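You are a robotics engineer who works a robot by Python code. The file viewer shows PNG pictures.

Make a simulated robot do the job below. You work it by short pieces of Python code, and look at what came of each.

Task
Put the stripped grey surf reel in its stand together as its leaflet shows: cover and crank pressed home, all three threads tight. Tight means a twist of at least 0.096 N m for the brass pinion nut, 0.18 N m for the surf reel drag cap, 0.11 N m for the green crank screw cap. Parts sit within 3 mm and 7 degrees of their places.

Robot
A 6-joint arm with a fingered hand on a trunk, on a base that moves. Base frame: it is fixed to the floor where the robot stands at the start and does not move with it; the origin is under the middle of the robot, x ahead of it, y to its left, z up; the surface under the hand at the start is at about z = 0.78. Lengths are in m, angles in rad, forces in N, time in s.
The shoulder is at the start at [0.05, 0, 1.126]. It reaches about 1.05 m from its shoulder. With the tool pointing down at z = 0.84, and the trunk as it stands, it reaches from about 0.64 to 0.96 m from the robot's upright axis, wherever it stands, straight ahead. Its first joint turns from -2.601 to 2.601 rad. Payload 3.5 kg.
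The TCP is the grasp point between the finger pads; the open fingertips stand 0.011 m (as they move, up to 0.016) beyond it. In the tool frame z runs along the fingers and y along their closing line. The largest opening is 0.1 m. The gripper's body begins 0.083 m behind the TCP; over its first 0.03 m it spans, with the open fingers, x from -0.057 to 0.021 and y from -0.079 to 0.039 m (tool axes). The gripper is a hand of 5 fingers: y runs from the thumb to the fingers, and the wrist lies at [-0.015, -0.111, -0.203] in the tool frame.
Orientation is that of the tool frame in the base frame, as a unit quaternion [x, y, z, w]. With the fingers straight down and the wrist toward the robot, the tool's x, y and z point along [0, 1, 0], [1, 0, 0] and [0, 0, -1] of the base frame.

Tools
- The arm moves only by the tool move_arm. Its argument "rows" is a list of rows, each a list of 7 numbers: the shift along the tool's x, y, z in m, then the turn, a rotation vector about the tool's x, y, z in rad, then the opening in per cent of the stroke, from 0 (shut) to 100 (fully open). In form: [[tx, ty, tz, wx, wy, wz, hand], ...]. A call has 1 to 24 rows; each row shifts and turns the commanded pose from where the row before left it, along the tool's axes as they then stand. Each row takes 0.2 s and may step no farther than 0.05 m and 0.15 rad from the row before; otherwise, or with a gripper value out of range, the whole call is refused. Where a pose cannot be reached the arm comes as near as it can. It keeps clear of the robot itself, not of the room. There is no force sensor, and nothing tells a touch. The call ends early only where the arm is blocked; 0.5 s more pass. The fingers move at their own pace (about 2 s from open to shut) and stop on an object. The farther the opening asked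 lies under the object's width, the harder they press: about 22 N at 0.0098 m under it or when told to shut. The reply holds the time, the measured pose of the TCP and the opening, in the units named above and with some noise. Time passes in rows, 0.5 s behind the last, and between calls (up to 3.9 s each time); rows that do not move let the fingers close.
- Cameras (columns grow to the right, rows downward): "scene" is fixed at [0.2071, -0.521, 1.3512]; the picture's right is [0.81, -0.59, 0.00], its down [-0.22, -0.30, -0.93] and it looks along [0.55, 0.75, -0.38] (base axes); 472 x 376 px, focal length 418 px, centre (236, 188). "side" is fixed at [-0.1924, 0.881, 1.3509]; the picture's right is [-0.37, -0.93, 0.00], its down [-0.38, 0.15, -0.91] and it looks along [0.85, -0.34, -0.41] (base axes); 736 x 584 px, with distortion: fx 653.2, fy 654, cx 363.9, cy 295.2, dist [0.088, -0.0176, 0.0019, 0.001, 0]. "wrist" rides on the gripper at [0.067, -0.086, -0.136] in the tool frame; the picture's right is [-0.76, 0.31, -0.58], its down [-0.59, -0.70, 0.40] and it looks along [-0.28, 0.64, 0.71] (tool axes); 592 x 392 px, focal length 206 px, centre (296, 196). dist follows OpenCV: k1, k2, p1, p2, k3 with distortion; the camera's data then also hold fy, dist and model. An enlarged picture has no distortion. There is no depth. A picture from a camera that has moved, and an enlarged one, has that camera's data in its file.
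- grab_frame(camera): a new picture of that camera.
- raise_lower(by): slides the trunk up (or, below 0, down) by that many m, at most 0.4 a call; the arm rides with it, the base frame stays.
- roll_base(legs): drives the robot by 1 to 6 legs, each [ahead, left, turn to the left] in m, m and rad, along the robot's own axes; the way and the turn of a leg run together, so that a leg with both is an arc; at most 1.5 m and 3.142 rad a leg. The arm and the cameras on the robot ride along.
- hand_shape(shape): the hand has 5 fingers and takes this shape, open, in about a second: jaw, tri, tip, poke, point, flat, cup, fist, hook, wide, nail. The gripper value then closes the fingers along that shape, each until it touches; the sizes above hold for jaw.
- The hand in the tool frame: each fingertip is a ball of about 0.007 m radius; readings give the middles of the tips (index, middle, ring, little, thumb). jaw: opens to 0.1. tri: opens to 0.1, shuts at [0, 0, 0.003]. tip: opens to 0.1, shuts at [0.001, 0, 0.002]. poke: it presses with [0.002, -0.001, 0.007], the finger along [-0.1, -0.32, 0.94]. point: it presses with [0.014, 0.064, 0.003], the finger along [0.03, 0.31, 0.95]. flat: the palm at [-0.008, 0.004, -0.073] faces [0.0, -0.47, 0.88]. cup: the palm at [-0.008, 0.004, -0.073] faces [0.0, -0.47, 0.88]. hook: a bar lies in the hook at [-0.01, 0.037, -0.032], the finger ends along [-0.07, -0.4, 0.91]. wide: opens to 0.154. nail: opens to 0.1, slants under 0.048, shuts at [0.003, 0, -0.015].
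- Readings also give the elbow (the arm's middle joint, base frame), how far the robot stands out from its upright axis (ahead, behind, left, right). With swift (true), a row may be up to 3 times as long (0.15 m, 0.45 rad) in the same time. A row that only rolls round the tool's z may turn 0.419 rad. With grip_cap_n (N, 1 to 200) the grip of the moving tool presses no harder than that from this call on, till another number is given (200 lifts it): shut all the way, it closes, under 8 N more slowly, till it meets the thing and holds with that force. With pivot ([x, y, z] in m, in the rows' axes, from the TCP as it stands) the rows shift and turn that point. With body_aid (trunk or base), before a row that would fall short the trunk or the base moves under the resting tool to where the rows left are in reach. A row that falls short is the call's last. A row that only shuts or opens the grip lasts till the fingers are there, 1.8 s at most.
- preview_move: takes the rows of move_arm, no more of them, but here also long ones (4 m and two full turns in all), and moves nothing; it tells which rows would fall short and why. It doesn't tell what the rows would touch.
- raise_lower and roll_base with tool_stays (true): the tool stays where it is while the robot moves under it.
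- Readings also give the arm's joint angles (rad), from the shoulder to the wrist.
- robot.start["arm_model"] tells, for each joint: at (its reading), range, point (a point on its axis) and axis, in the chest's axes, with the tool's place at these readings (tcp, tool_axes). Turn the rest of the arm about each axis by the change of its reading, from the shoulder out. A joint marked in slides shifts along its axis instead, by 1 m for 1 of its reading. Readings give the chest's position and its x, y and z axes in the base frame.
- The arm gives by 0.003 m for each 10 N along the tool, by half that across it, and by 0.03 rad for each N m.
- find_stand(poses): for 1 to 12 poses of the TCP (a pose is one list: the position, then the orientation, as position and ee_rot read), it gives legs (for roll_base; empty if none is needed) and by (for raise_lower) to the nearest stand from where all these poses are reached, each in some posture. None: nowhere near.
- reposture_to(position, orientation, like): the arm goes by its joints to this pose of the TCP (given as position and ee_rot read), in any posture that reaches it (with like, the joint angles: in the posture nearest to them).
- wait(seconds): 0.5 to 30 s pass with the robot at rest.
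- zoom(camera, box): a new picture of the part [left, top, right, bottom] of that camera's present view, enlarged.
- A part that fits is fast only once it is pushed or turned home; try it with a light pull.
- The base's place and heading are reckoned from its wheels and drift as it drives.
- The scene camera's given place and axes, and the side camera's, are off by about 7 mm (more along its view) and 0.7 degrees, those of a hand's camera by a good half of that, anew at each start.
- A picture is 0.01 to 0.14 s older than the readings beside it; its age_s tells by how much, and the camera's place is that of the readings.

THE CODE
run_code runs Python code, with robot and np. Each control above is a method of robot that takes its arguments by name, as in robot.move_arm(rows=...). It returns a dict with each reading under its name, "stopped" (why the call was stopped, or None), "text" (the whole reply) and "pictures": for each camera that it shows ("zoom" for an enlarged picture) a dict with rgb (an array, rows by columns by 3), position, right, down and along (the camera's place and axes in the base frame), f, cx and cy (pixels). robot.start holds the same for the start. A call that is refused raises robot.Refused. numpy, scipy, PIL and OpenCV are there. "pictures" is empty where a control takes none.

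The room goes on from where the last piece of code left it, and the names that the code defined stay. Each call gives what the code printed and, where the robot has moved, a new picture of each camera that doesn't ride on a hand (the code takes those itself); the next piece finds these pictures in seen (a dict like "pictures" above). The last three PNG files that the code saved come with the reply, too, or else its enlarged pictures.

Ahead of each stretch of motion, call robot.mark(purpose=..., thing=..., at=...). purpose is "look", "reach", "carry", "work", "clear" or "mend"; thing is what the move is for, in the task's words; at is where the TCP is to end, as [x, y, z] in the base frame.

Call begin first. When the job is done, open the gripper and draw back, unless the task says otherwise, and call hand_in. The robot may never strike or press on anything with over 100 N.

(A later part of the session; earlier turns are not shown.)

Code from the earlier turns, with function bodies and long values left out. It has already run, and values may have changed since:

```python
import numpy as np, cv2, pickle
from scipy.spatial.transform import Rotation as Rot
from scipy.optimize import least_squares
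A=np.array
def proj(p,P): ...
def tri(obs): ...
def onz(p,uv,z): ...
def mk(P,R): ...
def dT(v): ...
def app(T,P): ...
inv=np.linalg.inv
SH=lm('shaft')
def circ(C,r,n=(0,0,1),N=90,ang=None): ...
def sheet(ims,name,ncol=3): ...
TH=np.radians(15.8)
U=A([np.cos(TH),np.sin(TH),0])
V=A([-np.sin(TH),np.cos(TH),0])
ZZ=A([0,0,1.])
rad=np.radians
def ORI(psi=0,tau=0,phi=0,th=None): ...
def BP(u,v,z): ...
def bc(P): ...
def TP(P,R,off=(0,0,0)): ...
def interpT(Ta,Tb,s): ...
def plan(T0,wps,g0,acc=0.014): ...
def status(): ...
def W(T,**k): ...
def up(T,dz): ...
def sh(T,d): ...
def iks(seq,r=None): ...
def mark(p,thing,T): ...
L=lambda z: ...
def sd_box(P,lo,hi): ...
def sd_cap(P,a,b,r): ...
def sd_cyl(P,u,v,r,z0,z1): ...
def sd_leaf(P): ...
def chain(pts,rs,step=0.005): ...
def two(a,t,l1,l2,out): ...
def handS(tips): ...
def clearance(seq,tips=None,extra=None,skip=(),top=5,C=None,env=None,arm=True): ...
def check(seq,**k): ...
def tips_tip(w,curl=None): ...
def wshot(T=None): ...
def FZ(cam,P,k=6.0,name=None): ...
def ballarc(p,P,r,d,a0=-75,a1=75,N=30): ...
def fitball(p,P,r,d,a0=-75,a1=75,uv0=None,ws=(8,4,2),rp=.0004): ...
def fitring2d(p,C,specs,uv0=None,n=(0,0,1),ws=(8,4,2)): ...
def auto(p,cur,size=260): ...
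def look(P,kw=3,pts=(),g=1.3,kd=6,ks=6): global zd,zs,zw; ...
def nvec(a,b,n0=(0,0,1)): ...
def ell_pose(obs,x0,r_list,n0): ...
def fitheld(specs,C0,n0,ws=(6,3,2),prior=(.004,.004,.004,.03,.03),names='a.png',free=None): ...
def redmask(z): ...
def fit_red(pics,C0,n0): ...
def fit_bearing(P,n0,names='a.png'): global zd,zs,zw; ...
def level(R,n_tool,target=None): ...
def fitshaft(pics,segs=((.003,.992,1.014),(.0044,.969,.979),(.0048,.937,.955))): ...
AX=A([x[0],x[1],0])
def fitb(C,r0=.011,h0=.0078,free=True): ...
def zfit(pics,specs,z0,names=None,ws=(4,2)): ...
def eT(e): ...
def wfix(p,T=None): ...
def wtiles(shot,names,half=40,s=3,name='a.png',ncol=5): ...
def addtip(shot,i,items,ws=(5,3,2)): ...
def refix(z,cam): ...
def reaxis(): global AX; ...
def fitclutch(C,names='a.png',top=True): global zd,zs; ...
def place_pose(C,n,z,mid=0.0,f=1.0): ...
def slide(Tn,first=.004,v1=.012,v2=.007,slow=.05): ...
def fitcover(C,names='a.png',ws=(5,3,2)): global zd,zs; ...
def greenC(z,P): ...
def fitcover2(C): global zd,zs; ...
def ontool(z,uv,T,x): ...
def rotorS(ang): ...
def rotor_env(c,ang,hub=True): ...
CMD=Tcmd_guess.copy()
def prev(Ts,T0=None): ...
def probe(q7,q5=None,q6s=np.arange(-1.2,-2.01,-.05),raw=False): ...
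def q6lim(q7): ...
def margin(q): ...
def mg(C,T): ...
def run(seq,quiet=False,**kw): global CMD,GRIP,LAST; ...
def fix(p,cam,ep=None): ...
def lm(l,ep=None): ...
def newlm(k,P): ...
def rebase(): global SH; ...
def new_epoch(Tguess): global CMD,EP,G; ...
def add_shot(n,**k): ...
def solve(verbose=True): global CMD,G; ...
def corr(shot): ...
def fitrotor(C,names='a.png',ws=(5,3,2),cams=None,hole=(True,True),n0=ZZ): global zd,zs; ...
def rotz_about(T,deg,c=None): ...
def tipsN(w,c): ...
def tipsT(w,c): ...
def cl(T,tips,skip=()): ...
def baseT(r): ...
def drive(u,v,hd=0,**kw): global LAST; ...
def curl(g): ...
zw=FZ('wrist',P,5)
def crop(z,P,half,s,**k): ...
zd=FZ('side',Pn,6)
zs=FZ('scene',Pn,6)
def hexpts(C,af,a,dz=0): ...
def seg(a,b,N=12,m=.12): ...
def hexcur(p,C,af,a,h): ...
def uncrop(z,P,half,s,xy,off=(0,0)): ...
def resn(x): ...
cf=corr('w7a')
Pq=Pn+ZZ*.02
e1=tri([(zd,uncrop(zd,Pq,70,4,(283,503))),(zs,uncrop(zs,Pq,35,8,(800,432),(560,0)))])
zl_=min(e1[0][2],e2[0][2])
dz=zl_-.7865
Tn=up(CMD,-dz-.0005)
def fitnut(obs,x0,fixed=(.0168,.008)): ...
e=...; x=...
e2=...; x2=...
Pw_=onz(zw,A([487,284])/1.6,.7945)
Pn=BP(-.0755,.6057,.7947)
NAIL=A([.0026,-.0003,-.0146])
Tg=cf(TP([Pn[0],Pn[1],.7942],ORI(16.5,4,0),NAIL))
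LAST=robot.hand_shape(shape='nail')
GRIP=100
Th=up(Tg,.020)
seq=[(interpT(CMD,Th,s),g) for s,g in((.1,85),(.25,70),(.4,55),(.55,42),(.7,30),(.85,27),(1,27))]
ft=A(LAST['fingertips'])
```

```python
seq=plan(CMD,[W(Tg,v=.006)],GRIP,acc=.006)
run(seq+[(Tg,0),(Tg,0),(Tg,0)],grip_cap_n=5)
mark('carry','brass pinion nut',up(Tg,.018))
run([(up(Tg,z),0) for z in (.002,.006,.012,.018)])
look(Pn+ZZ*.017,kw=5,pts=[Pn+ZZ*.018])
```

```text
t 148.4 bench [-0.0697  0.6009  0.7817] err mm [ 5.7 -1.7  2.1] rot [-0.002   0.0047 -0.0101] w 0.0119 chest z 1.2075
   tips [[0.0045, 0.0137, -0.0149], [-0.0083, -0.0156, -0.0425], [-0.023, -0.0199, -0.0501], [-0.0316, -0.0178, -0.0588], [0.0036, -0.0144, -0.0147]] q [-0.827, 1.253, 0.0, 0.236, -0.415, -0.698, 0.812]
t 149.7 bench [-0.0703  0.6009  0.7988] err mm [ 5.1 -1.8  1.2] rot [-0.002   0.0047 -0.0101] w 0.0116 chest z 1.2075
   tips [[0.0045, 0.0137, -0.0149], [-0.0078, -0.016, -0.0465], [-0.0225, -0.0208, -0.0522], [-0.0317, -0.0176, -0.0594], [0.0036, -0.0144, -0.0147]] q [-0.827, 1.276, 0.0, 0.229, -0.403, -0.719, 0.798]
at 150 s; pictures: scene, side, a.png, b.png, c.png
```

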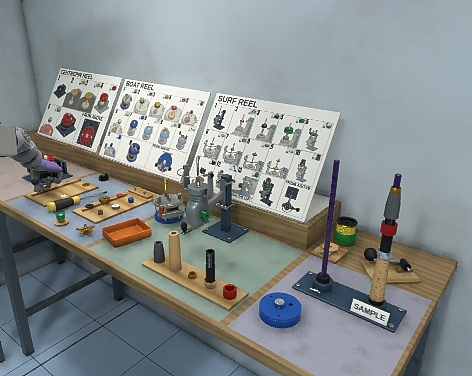

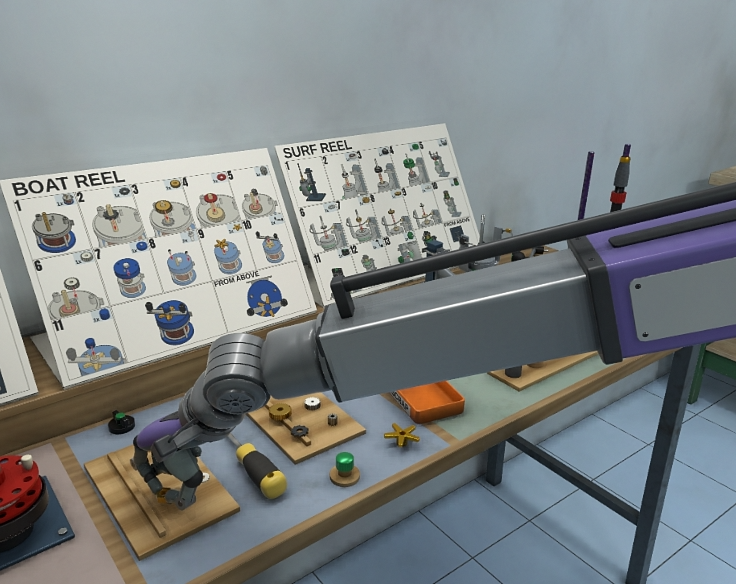

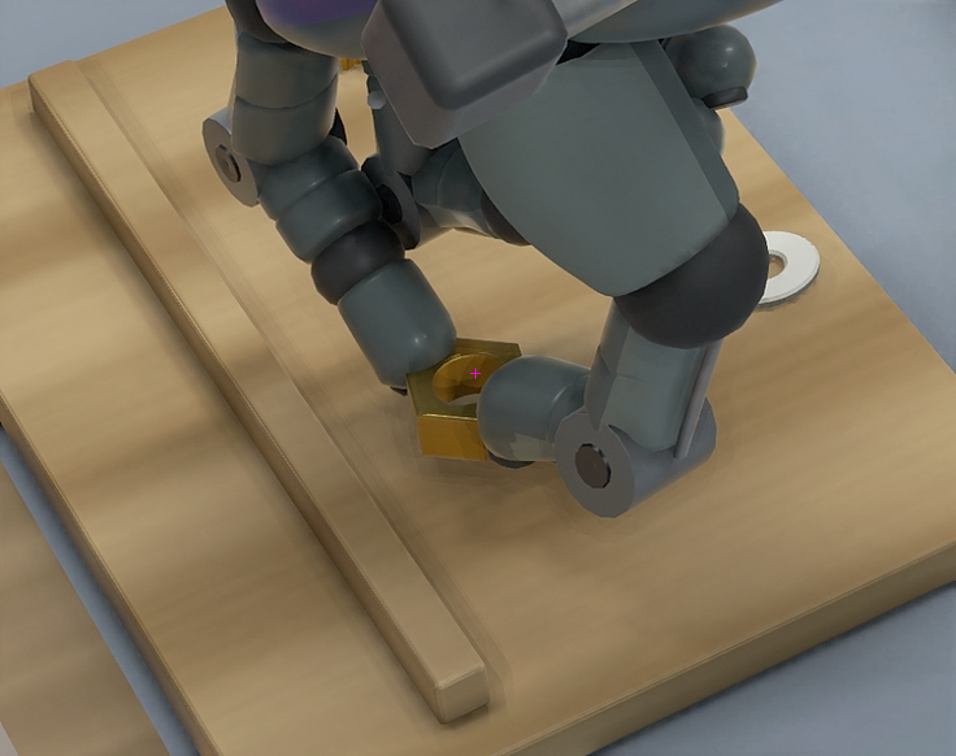

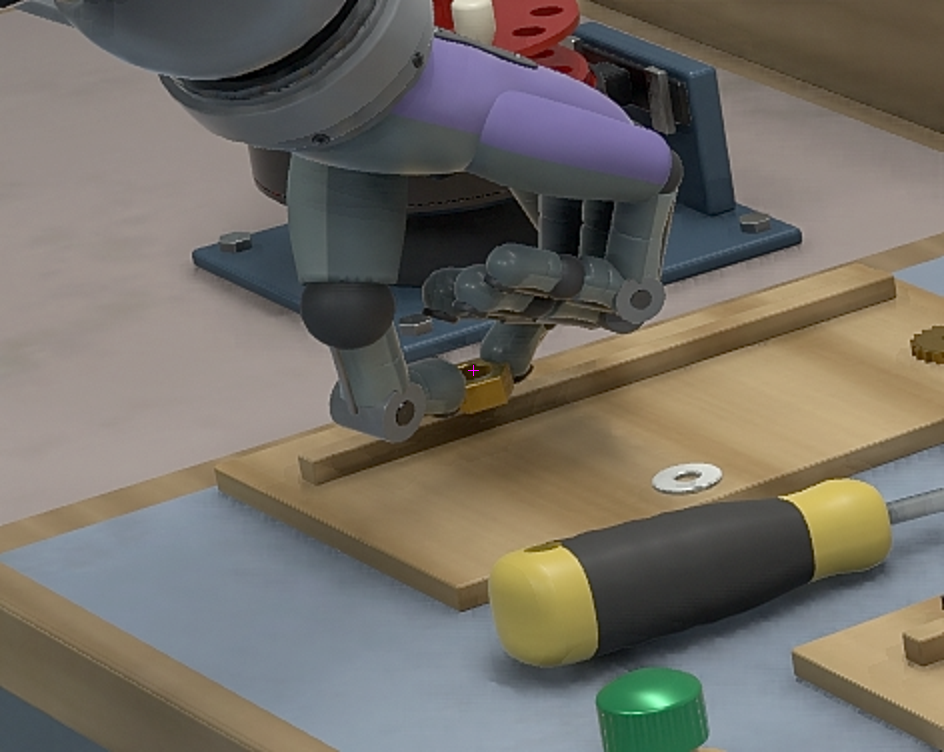

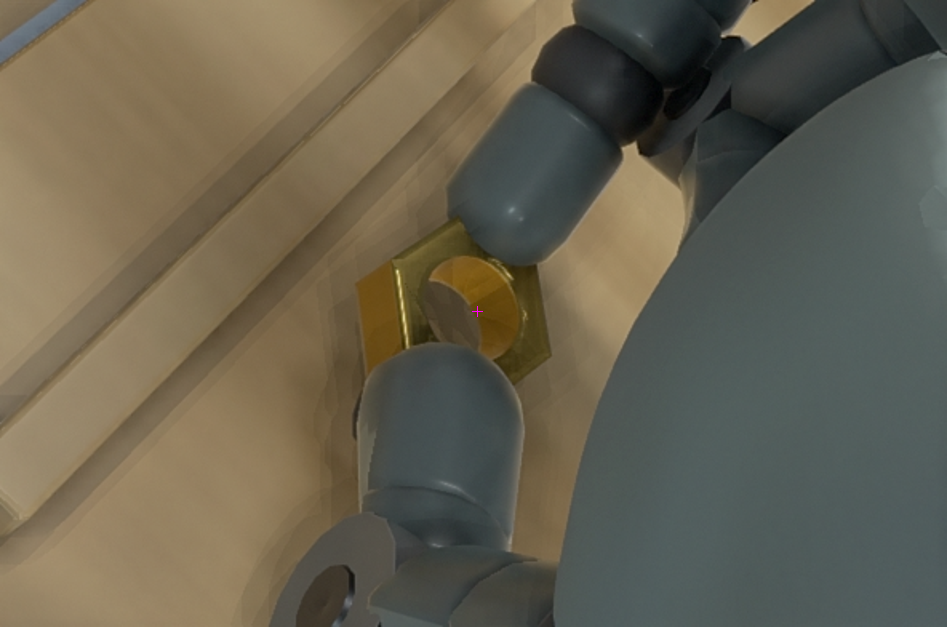

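```python
Pq=Pn+ZZ*.015;zw6=FZ('wrist',Pq,6)
sheet([crop(zd,Pq,66,4),crop(zs,Pq,33,8),crop(zw6,Pq,88,3)],'a.png',3)
```

```text
at 150 s; pictures: a.png
```

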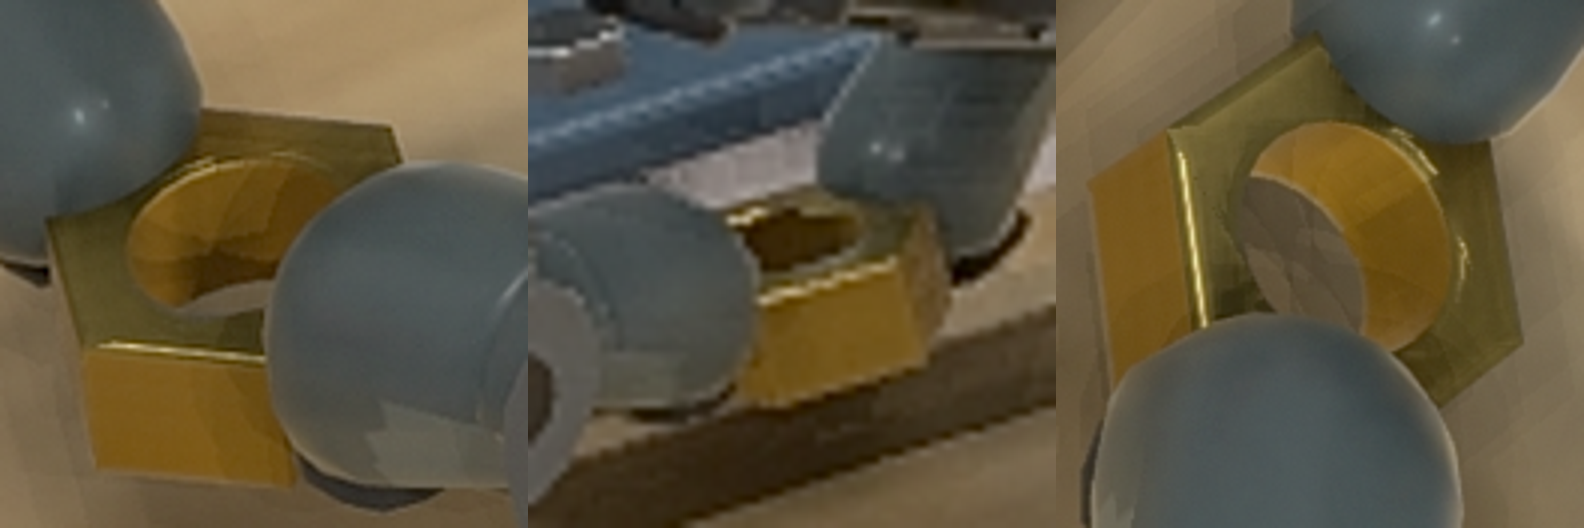

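```python
def hexT(T,af=.0168,h=.008):
    t=rad(30)+np.arange(7)*np.pi/3;R_=af/np.sqrt(3);top=np.stack([R_*np.cos(t),R_*np.sin(t),0*t],1);return app(T,top),app(T,top-A([0,0,h]))
def fitnut6(obs,T0,prior=None):
    def resn(x):
        T_,B_=hexT(T0@dT(x));r=[]
        for z,L_,top,w in obs:
            q=proj(z,T_ if top else B_)
            for xy in L_:
                d=q-A(xy);r.append(w*d[np.argmin((d**2).sum(1))])
        if prior is not None: r.append(x/A(prior))
        return np.concatenate(r)
    sol=least_squares(resn,np.zeros(6),x_scale=[1e-3]*3+[.05]*3);return T0@dT(sol.x),np.abs(sol.fun).max()
ud=lambda L_:[uncrop(zd,Pq,66,4,xy) for xy in L_];us=lambda L_:[uncrop(zs,Pq,33,8,xy,(528,0)) for xy in L_];uw=lambda L_:[uncrop(zw6,Pq,88,3,xy,(1056,0)) for xy in L_]
T0n=mk(Pn+ZZ*.018,Rot.from_euler('z',TH+rad(16.5)).as_matrix())
Tnut,e=fitnut6([(zd,ud([(47,216),(394,126),(84,347)]),1,1),(zd,ud([(96,468),(294,486)]),0,1),(zs,us([(900,256),(928,202)]),1,1),(zs,us([(925,365),(778,406)]),0,1),(zw6,uw([(1167,130),(1318,33),(1523,341)]),1,1),(zw6,uw([(1088,183)]),0,1)],T0n)
print(bc(Tnut[:3,3]),Tnut[:3,2]@U,Tnut[:3,2]@V,e)
Tcorr=inv(cf(np.eye(4)))@CMD
NT=inv(Tcorr)@Tnut;print(NT)
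ims=[]
for z,half,s in((zd,66,4),(zs,33,8),(zw6,88,3)):
    T_,B_=hexT(Tnut);ims.append(crop(z,Pq,half,s,lines=[proj(z,np.concatenate([seg(Q[i],Q[i+1],12,0) for i in range(6)])) for Q in(T_,B_)]+[proj(z,circ(Tnut[:3,3],.0052,Tnut[:3,2]))]))
sheet(ims,'a.png',3)
```

```text
[-0.0747  0.6061  0.8113] -0.06898217788428913 0.005160350742728248 2.2174574092405237
[[ 0.0217  0.9953  0.0941  0.0027]
 [ 0.9978 -0.0157 -0.0647  0.0006]
 [-0.0629  0.0953 -0.9935 -0.0137]
 [ 0.      0.      0.      1.    ]]
at 150 s; pictures: a.png
```

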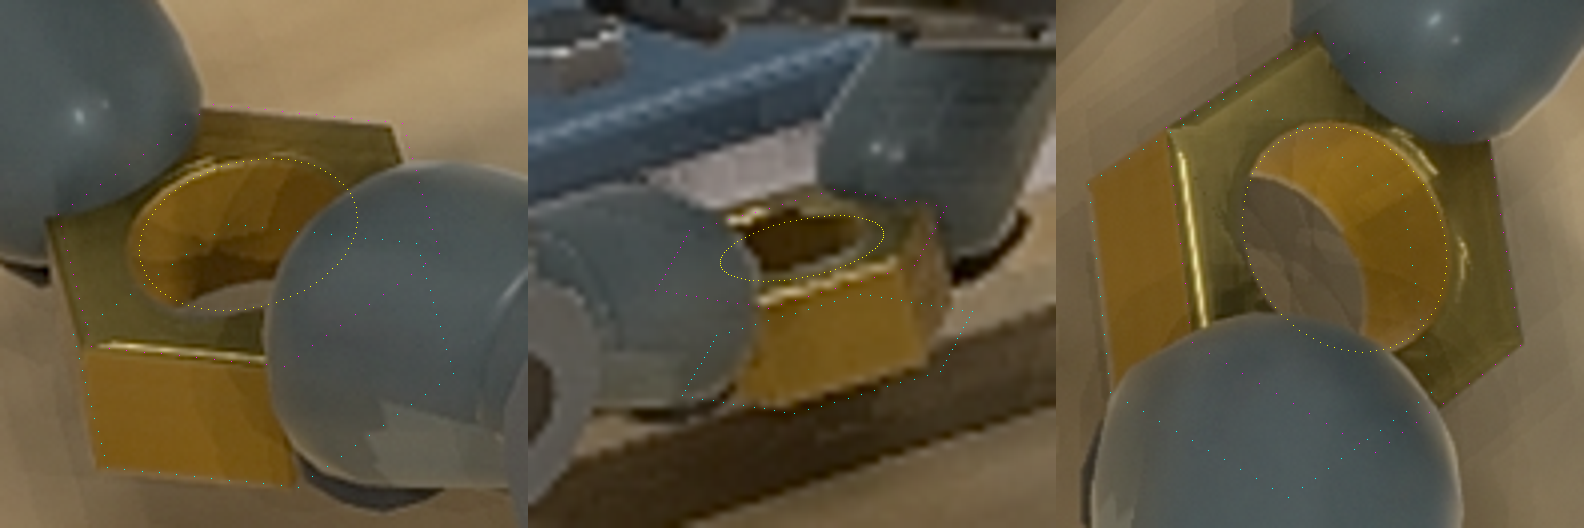

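```python
Cn_=NT[:3,3].copy();nn_=NT[:3,2].copy()
for psi in (16,24,32,40):
  for tau,phi in ((5.4,5),(5.4,7)):
    for z in (.980,.9735):
        T=TP([AX[0],AX[1],z],ORI(psi,tau,phi),Cn_)
        c=clearance([(T,0)],tips=tipsN(.012,curl(0)),top=3);c2=clearance([(T,0)],tips=tipsN(.018,curl(18)),top=3)
        print(psi,tau,phi,z,round(np.degrees(np.arccos((T[:3,:3]@nn_)[2])),1),[x[:3] for x in c],[x[:3] for x in c2])
```

```text
16 5.4 5 0.98 1.3 [('index', 'shaft', 0.5), ('thumb', 'rotor', 0.6), ('thumb', 'shaft', 2.5)] [('thumb', 'rotor', -1.7), ('middle', 'shaft', 3.1), ('index', 'shaft', 3.5)]
16 5.4 5 0.9735 1.3 [('thumb', 'rotor', -0.9), ('index', 'shaft', 0.5), ('thumb', 'shaft', 2.2)] [('thumb', 'rotor', -2.7), ('ring', 'rotor', 1.0), ('little', 'rotor', 1.7)]
16 5.4 7 0.98 3.3 [('index', 'shaft', 0.5), ('thumb', 'rotor', 1.4), ('thumb', 'shaft', 2.5)] [('thumb', 'rotor', -1.1), ('middle', 'shaft', 3.1), ('index', 'shaft', 3.5)]
16 5.4 7 0.9735 3.3 [('thumb', 'rotor', 0.2), ('index', 'shaft', 0.5), ('thumb', 'shaft', 2.2)] [('thumb', 'rotor', -2.0), ('ring', 'rotor', 1.3), ('little', 'rotor', 2.3)]
24 5.4 5 0.98 1.3 [('index', 'shaft', 0.5), ('thumb', 'rotor', 0.6), ('thumb', 'shaft', 2.5)] [('thumb', 'rotor', -1.6), ('middle', 'shaft', 3.1), ('index', 'shaft', 3.5)]
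24 5.4 5 0.9735 1.3 [('thumb', 'rotor', -0.9), ('index', 'shaft', 0.5), ('thumb', 'shaft', 2.2)] [('thumb', 'rotor', -2.7), ('ring', 'rotor', 1.3), ('middle', 'shaft', 3.1)]
24 5.4 7 0.98 3.3 [('index', 'shaft', 0.5), ('thumb', 'rotor', 1.5), ('thumb', 'shaft', 2.5)] [('thumb', 'rotor', -1.1), ('middle', 'shaft', 3.1), ('index', 'shaft', 3.5)]
24 5.4 7 0.9735 3.3 [('thumb', 'rotor', 0.2), ('index', 'shaft', 0.5), ('thumb', 'shaft', 2.1)] [('thumb', 'rotor', -2.0), ('ring', 'rotor', 1.8), ('middle', 'shaft', 3.1)]
32 5.4 5 0.98 1.3 [('index', 'shaft', 0.6), ('thumb', 'rotor', 0.7), ('thumb', 'shaft', 2.5)] [('thumb', 'rotor', -1.6), ('middle', 'shaft', 3.0), ('index', 'shaft', 3.5)]
32 5.4 5 0.9735 1.3 [('thumb', 'rotor', -0.7), ('index', 'shaft', 0.6), ('thumb', 'shaft', 2.2)] [('thumb', 'rotor', -2.6), ('ring', 'rotor', 1.6), ('middle', 'shaft', 3.0)]
32 5.4 7 0.98 3.3 [('index', 'shaft', 0.5), ('thumb', 'rotor', 1.5), ('thumb', 'shaft', 2.5)] [('thumb', 'rotor', -1.0), ('middle', 'shaft', 3.1), ('index', 'shaft', 3.5)]
32 5.4 7 0.9735 3.3 [('thumb', 'rotor', 0.4), ('index', 'shaft', 0.5), ('thumb', 'shaft', 2.1)] [('thumb', 'rotor', -1.8), ('ring', 'rotor', 2.3), ('middle', 'shaft', 3.1)]
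40 5.4 5 0.98 1.3 [('thumb', 'rotor', -1.9), ('index', 'shaft', 0.6), ('thumb', 'shaft', 2.5)] [('thumb', 'rotor', -3.4), ('middle', 'shaft', 3.0), ('index', 'shaft', 3.5)]
40 5.4 5 0.9735 1.3 [('thumb', 'rotor', -3.2), ('index', 'shaft', 0.6), ('thumb', 'shaft', 2.2)] [('thumb', 'rotor', -4.3), ('ring', 'rotor', 2.3), ('middle', 'shaft', 3.0)]
40 5.4 7 0.98 3.3 [('thumb', 'rotor', -1.3), ('index', 'shaft', 0.5), ('thumb', 'shaft', 2.5)] [('thumb', 'rotor', -2.9), ('middle', 'shaft', 3.1), ('index', 'shaft', 3.5)]
40 5.4 7 0.9735 3.3 [('thumb', 'rotor', -2.4), ('index', 'shaft', 0.5), ('thumb', 'shaft', 2.1)] [('thumb', 'rotor', -3.7), ('middle', 'shaft', 3.1), ('ring', 'rotor', 3.4)]
at 150 s; pictures: none, as the robot has not moved
```

```python
Rp=ORI(24,5.4,4.7)
Tn=TP([AX[0],AX[1],SH[2]+.008+.005],Rp,Cn_)
Ta=mk(BP(-.06,.52,.95),interpT(CMD,Tn,.3)[:3,:3]);Tb=sh(up(Tn,.03),V*.06)
seq=plan(CMD,[W(Ta,v=.04,b=.1),W(Tb,v=.045,b=.05),W(Tn,v=.02)],0,acc=.010)
check(seq,tips=tipsN(.012,curl(0)))
mark('carry','brass pinion nut',TP([AX[0],AX[1],.9735],Rp,Cn_))
run(seq)
def nutview(z_=None,name='a.png',T=None):
    global zd,zs,zw6,Pq
    Tn_=CMD@NT if T is None else T;Pq=Tn_[:3,3]-ZZ*.006
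    zd=FZ('side',Pq,6);zs=FZ('scene',Pq,6);zw6=FZ('wrist',Pq,6);ims=[];ims2=[]
    for z,half,s in((zd,44,6),(zs,33,8),(zw6,88,3)):
        T_,B_=hexT(Tn_);ims.append(crop(z,Pq,half,s));ims2.append(crop(z,Pq,half,s,lines=[proj(z,np.concatenate([seg(Q[i],Q[i+1],12,0) for i in range(6)])) for Q in(T_,B_)]+[proj(z,circ(Tn_[:3,3],.0052,Tn_[:3,2])),proj(z,circ([AX[0],AX[1],SH[2] if z_ is None else z_],.003))]))
    sheet(ims+ims2,name,3)
nutview()
```

```text
20 rows; margin 0.31 dq max [0.08 0.05 0.   0.02 0.06 0.05 0.1 ] end q [ 0.2   1.62  0.    0.09  0.42 -1.22 -0.66]
  clear [('index', 'shaft', 7.6, 19), ('thumb', 'shaft', 10.5, 19), ('thumb', 'nut', 16.9, 0), ('index', 'nut', 18.2, 0), ('index', 'rail', 21.2, 0)]
t 154.4 bench [-0.0005 -0.0071  1.0298] err mm [ 2.  -4.8  2.5] rot [-0.0029 -0.001  -0.0088] w 0.0098 chest z 1.2075
   tips [[0.0053, 0.0113, -0.0155], [-0.0078, -0.016, -0.0465], [-0.0225, -0.0191, -0.0538], [-0.0317, -0.0176, -0.0594], [0.0048, -0.0135, -0.014]] q [0.206, 1.625, 0.0, 0.089, 0.41, -1.218, -0.656]
at 154 s; pictures: scene, side, a.png
```

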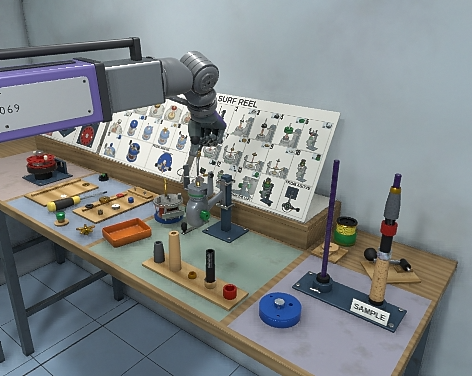

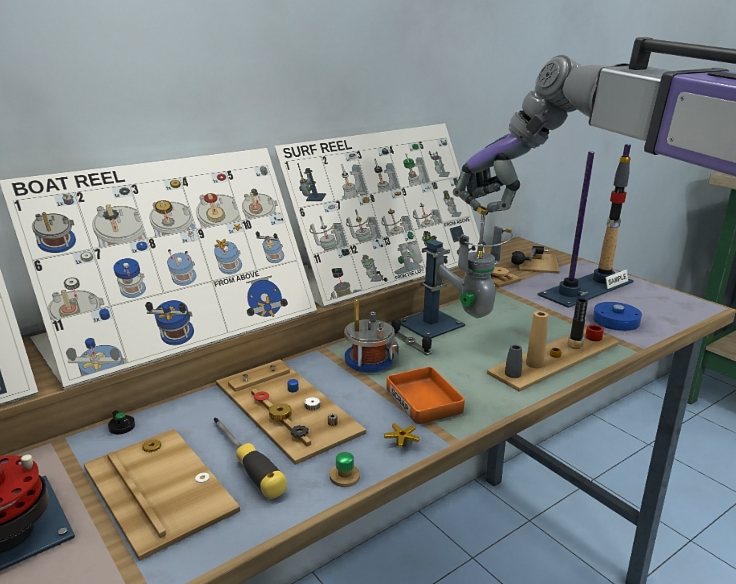

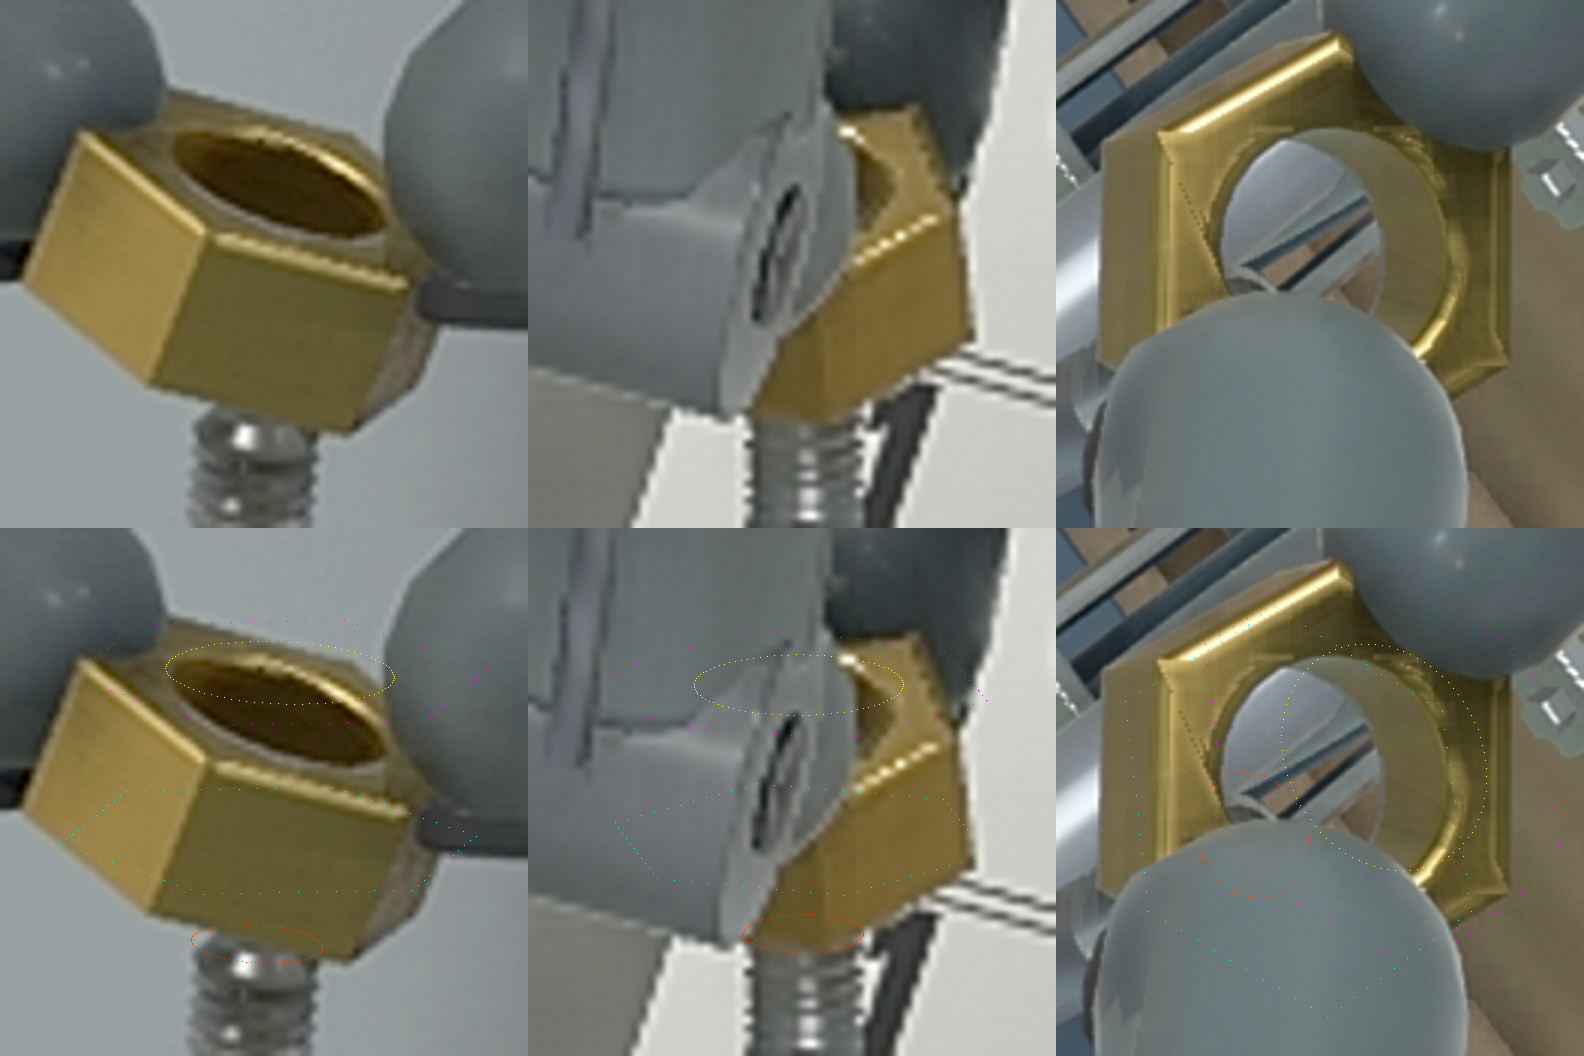

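```python
ud=lambda L_:[uncrop(zd,Pq,44,6,xy) for xy in L_];us=lambda L_:[uncrop(zs,Pq,33,8,xy,(528,0)) for xy in L_];uw=lambda L_:[uncrop(zw6,Pq,88,3,xy,(1056,0)) for xy in L_]
T0n=CMD@NT@dT(A([0,0,-.002,0,-.28,0]))
Tnut,e=fitnut6([(zd,ud([(80,128),(208,234),(408,283),(352,133)]),1,1),(zd,ud([(22,280),(152,383),(352,436),(418,384)]),0,1),(zs,us([(948,210),(918,104)]),1,1),(zs,us([(974,338),(826,420)]),0,1),(zw6,uw([(1158,130),(1338,31),(1509,363)]),1,1),(zw6,uw([(1104,143),(1099,360)]),0,1)],T0n)
print(bc(Tnut[:3,3]),Tnut[:3,2]@U,Tnut[:3,2]@V,e,'bottom',bc(app(Tnut,[0,0,-.008])))
NT=inv(CMD)@Tnut;print(NT)
ft=A(LAST['fingertips']);print('tips in nut',app(inv(NT),ft[[0,4]]))
nutview(T=Tnut)
```

```text
[-0.0015  0.0005  1.0394] -0.2580212997208607 -0.11610022823122684 1.4995212981892223 bottom [0.0006 0.0014 1.0317]
[[ 0.0164  0.9959  0.0892  0.0035]
 [ 0.9327  0.0168 -0.3602 -0.0004]
 [-0.3603  0.0891 -0.9286 -0.0118]
 [ 0.      0.      0.      1.    ]]
tips in nut [[ 0.0122  0.0016 -0.0006]
 [-0.0114  0.0008  0.0069]]
at 154 s; pictures: a.png
```

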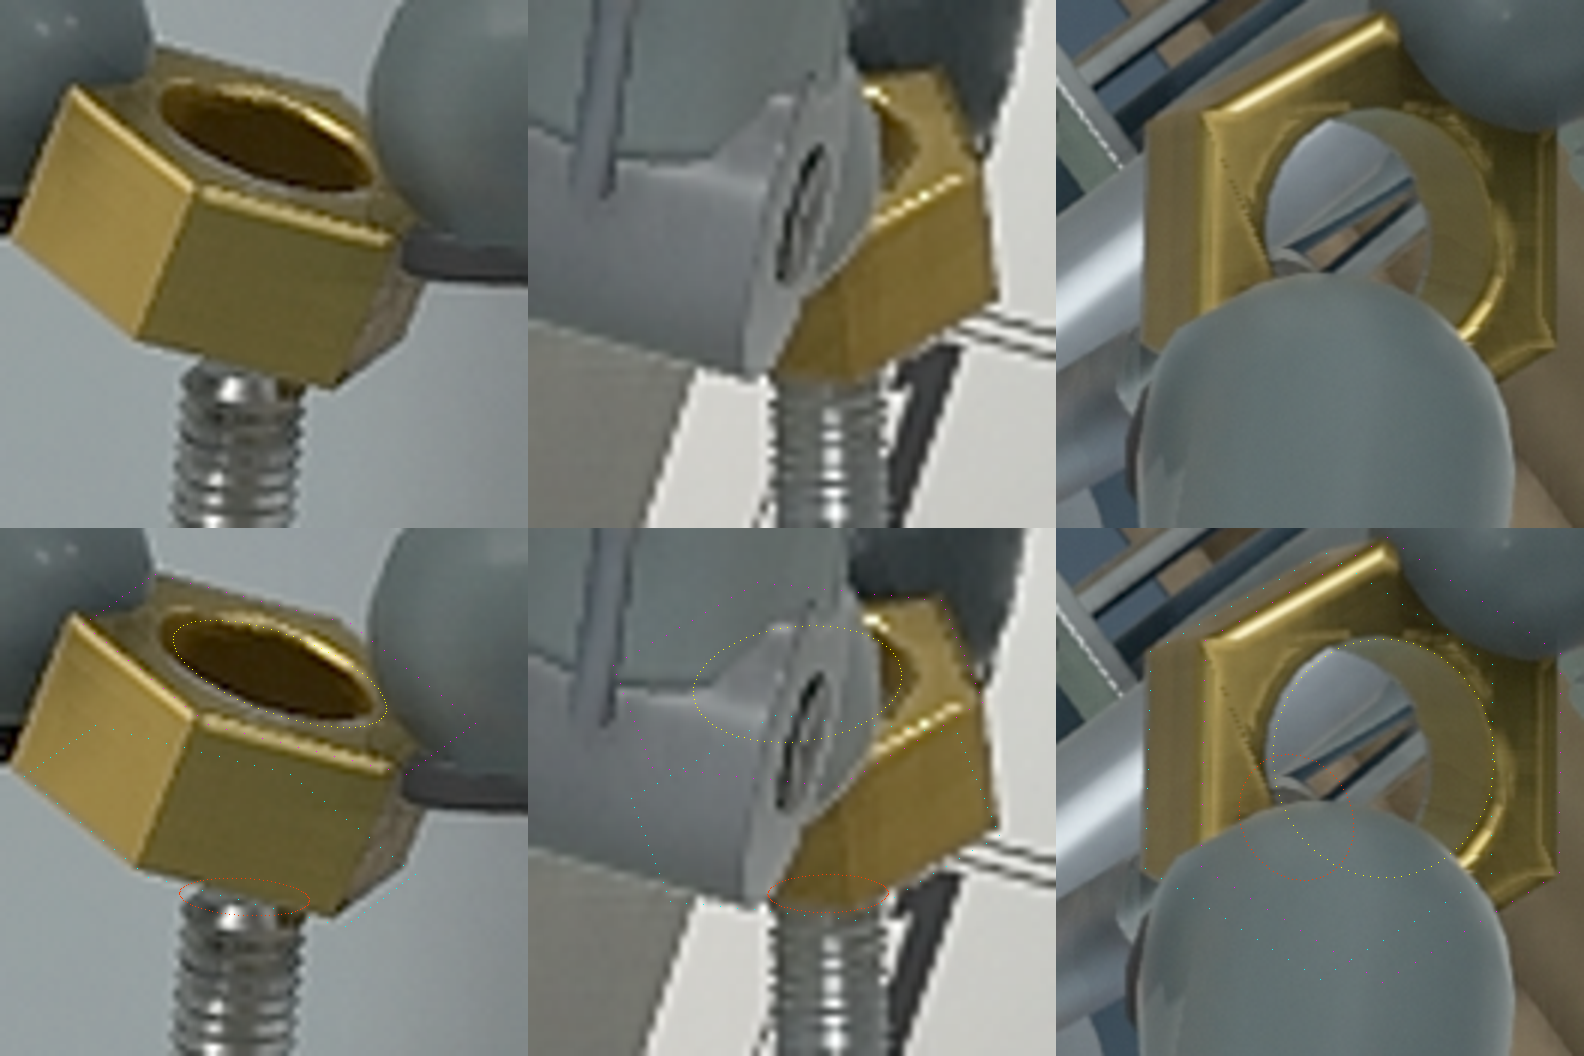

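```python
Cb_=app(NT,[0,0,-.008]);Cm_=app(NT,[0,0,-.004])
Rl=level(CMD[:3,:3],NT[:3,2]);Rl=interpT(CMD,mk(CMD[:3,3],Rl),.92)[:3,:3]
Rh=interpT(CMD,mk(CMD[:3,3],Rl),.5)[:3,:3]
sq=[(TP([AX[0],AX[1],1.0315],Rh,Cb_),0),(TP([AX[0],AX[1],1.0305],Rl,Cb_),0)]
Tn=TP([AX[0],AX[1],.978+.004+.003],Rl,Cm_)
sq+=plan(sq[-1][0],[W(TP([AX[0],AX[1],1.026],Rl,Cm_),v=.004,b=.002),W(Tn,v=.012)],0,acc=.006)
tp_=A(LAST['fingertips']).tolist()
check(sq,tips=tp_);print(clearance([(up(Tn,-.016),0)],tips=tp_),clearance([(up(Tn,-.016),0)],tips=tipsN(.018,curl(18))))
```

```text
9 rows; margin 0.57 dq max [0.03 0.02 0.   0.02 0.09 0.11 0.05] end q [ 0.15  1.56  0.    0.14  0.23 -1.36 -0.56]
  clear [('thumb', 'shaft', 1.3, 5), ('index', 'shaft', 2.2, 4), ('middle', 'shaft', 4.3, 7), ('thumb', 'rotor', 11.0, 8), ('ring', 'shaft', 19.7, 7)]
[('thumb', 'shaft', -0.5, 0), ('index', 'shaft', 0.4, 0), ('middle', 'shaft', 4.3, 0), ('thumb', 'rotor', 7.2, 0), ('ring', 'rotor', 10.8, 0)] [('thumb', 'shaft', 2.5, 0), ('thumb', 'rotor', 4.0, 0), ('index', 'shaft', 4.3, 0), ('middle', 'shaft', 4.5, 0), ('ring', 'rotor', 6.6, 0)]
at 154 s; pictures: none, as the robot has not moved
```

```python
run(sq);nutview(z_=.978)
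```

```text
t 156.7 bench [-0.0026 -0.0087  0.9796] err mm [ 1.4 -4.8  2.1] rot [-0.0017  0.0037 -0.0121] w 0.0115 chest z 1.2075
   tips [[0.0027, 0.0133, -0.015], [-0.0078, -0.016, -0.0465], [-0.0225, -0.0191, -0.0538], [-0.0317, -0.0176, -0.0594], [0.003, -0.0127, -0.0151]] q [0.155, 1.567, 0.0, 0.136, 0.232, -1.361, -0.555]
at 157 s; pictures: scene, side, a.png
```

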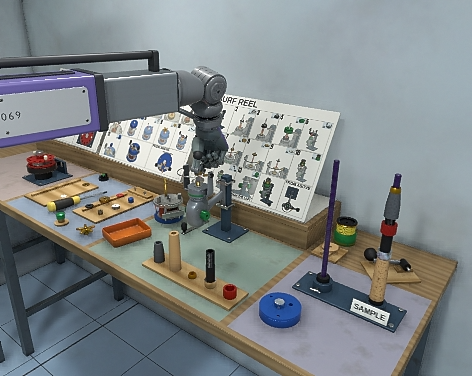

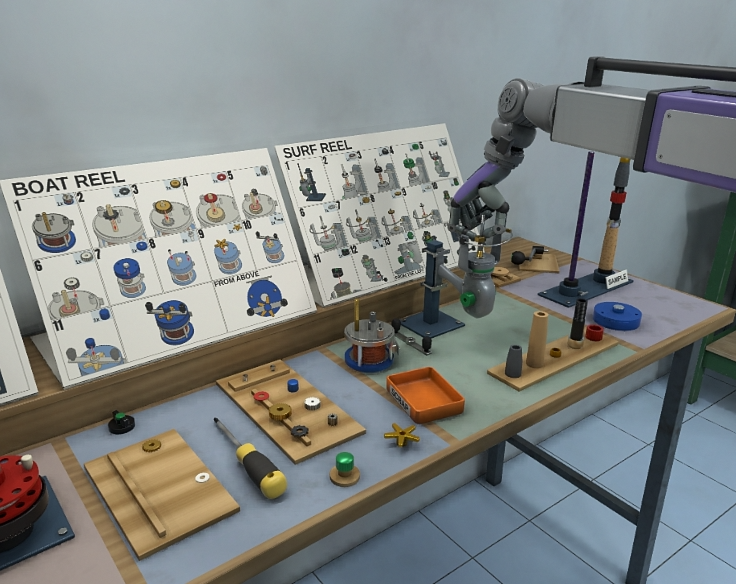

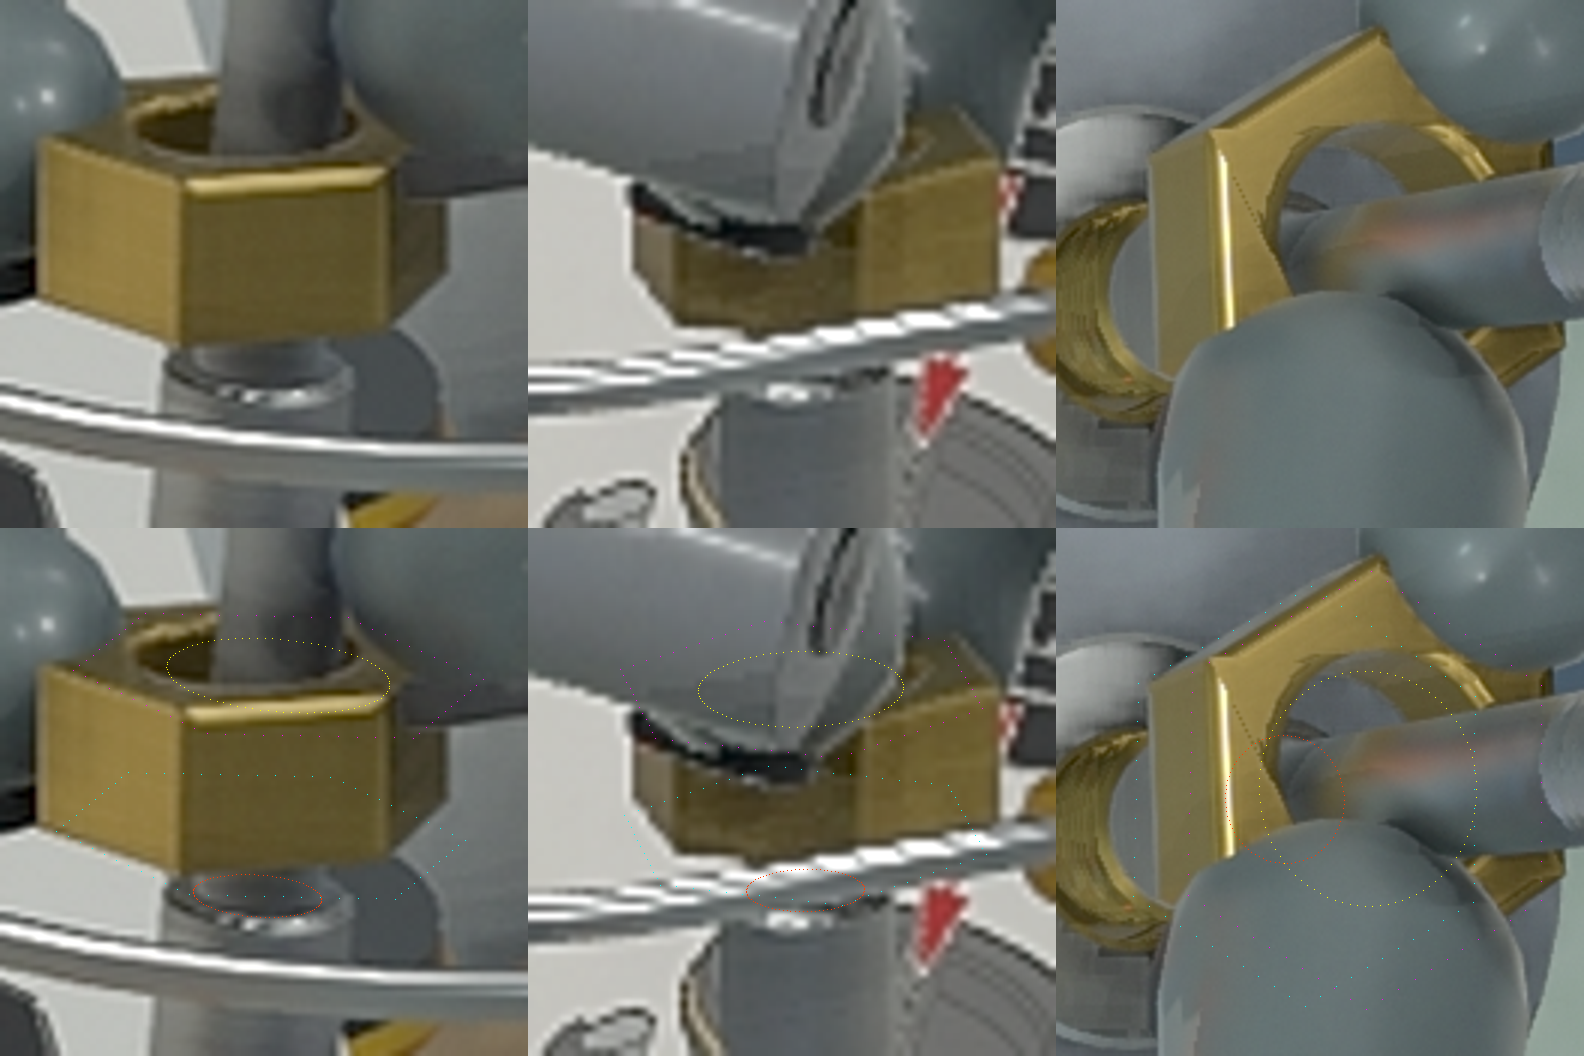

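```python
Tnut,e=fitnut6([(zd,ud([(38,141),(184,183),(390,170)]),1,1),(zd,ud([(37,295),(180,345),(388,322),(448,268)]),0,1),(zs,us([(1000,158),(962,104),(858,196)]),1,1),(zs,us([(997,290),(678,325),(634,270)]),0,1),(zw6,uw([(1211,128),(1384,27),(1552,142),(1565,345)]),1,1),(zw6,uw([(1148,157),(1158,372)]),0,1)],CMD@NT)
print(bc(Tnut[:3,3]),Tnut[:3,2]@U,Tnut[:3,2]@V,e,'bottom',bc(app(Tnut,[0,0,-.008])),bc(AX))
NT=inv(CMD)@Tnut
ft=A(LAST['fingertips']);print('tips in nut',app(inv(NT),ft[[0,4]]))
nutview(z_=.978,T=Tnut)
```

```text
[ 0.0011 -0.      0.9895] 0.06980314902435532 0.03624958507456245 2.4873126512018473 bottom [ 0.0006 -0.0003  0.9815] [-0.0001  0.      0.    ]
tips in nut [[ 0.0129 -0.0007 -0.0012]
 [-0.0122 -0.0002  0.0058]]
at 157 s; pictures: a.png
```

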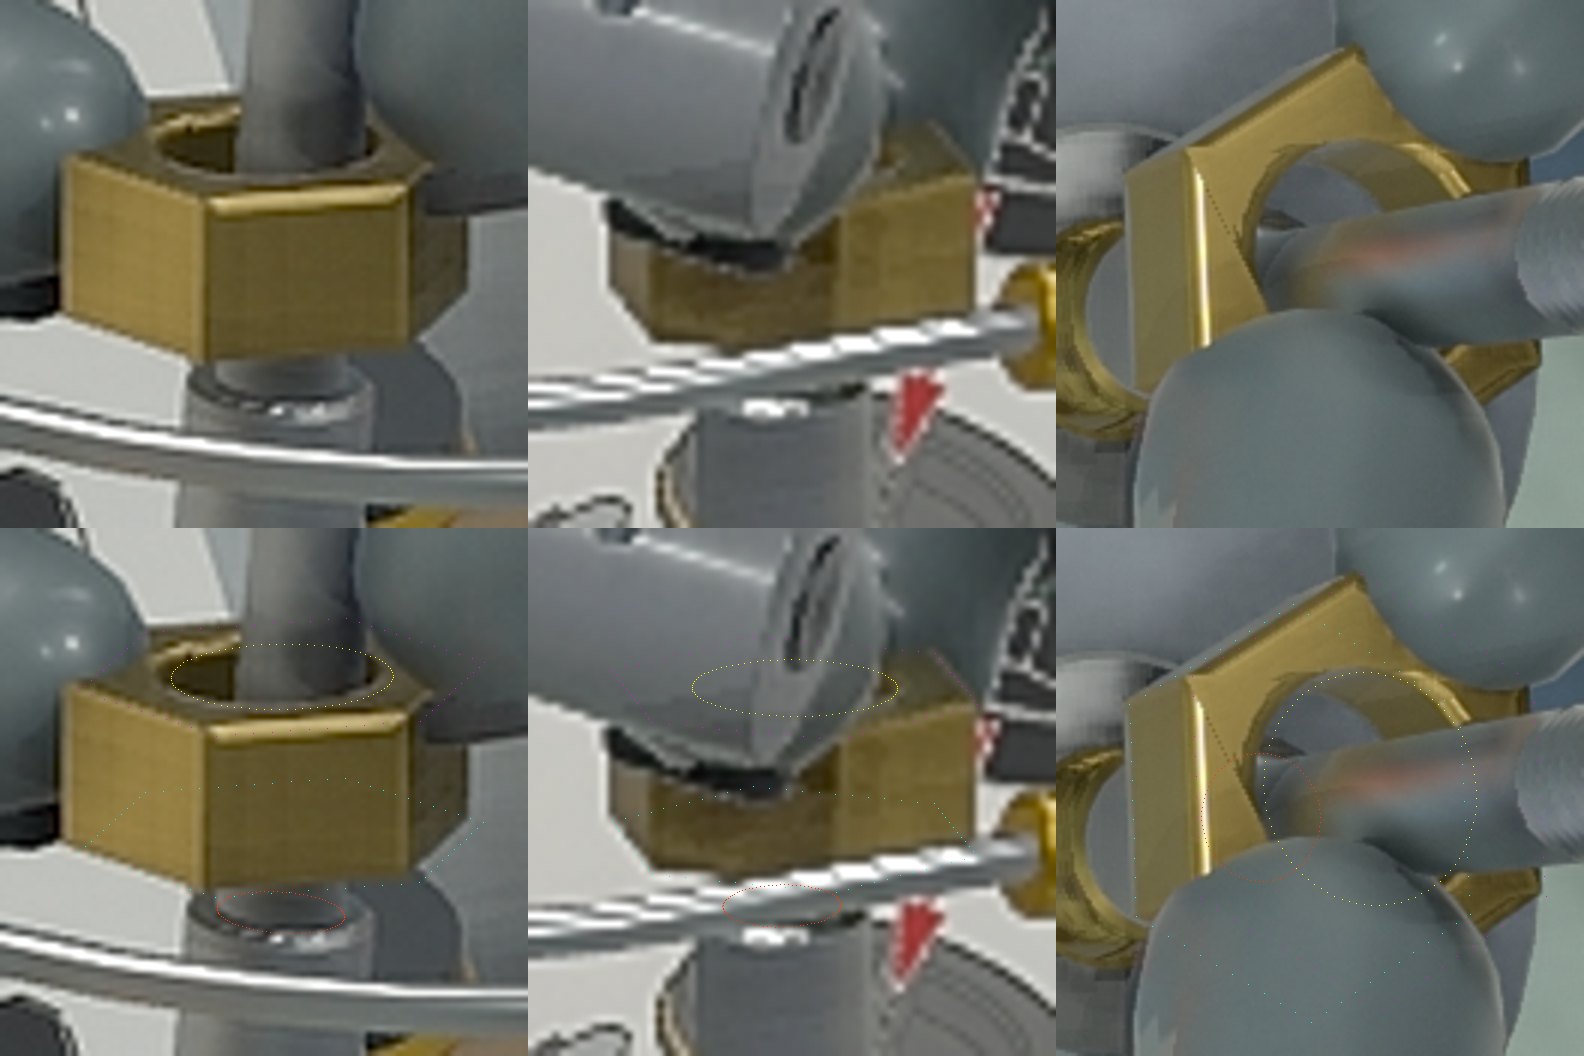

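```python
def offs(ds,dc,P=None):
    """horizontal offset (m, work frame) from the rightward offsets seen in side and scene"""
    P=SH if P is None else P;M=[]
    for z in(zd,zs):
        v=(A(P)-z['position'])*A([1,1,0]);v/=np.linalg.norm(v);M.append([v[1],-v[0]])
    return np.r_[np.linalg.solve(A(M),[ds,dc]),0]
o=offs(-.00125,.0007);print(o@U,o@V)
Cm=A([AX[0],AX[1],.9855])+o;Cm_=app(inv(CMD),Cm)
Rl=level(CMD[:3,:3],NT[:3,2])
Tn=TP([AX[0],AX[1],.9665+.004],Rl,Cm_)
sq=[(TP([AX[0],AX[1],.985],Rl,Cm_),0)]
sq+=plan(sq[-1][0],[W(Tn,v=.004)],0,acc=.004);check(sq)
run(sq)
NT[:3,3]=Cm_+NT[:3,2]*.004
nutview(z_=.978)
```

```text
0.0013834435890827694 0.0003263511532218554
6 rows; margin 0.61 dq max [0.   0.01 0.   0.   0.   0.01 0.  ] end q [ 0.17  1.53  0.    0.12  0.29 -1.27 -0.61]
  clear [('index', 'shaft', 0.4, 3), ('thumb', 'shaft', 0.6, 5), ('middle', 'shaft', 3.9, 0), ('thumb', 'rotor', 4.7, 5), ('ring', 'rotor', 8.4, 5)]
t 158.3 bench [-0.0034 -0.0085  0.9631] err mm [ 1.3 -4.5  1. ] rot [-0.002   0.0029 -0.0086] w 0.0116 chest z 1.2075
   tips [[0.0027, 0.0133, -0.015], [-0.0078, -0.016, -0.0465], [-0.0225, -0.0191, -0.0538], [-0.0317, -0.0176, -0.0594], [0.003, -0.0127, -0.0151]] q [0.171, 1.536, 0.0, 0.122, 0.29, -1.274, -0.599]
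at 158 s; pictures: scene, side, a.png
```

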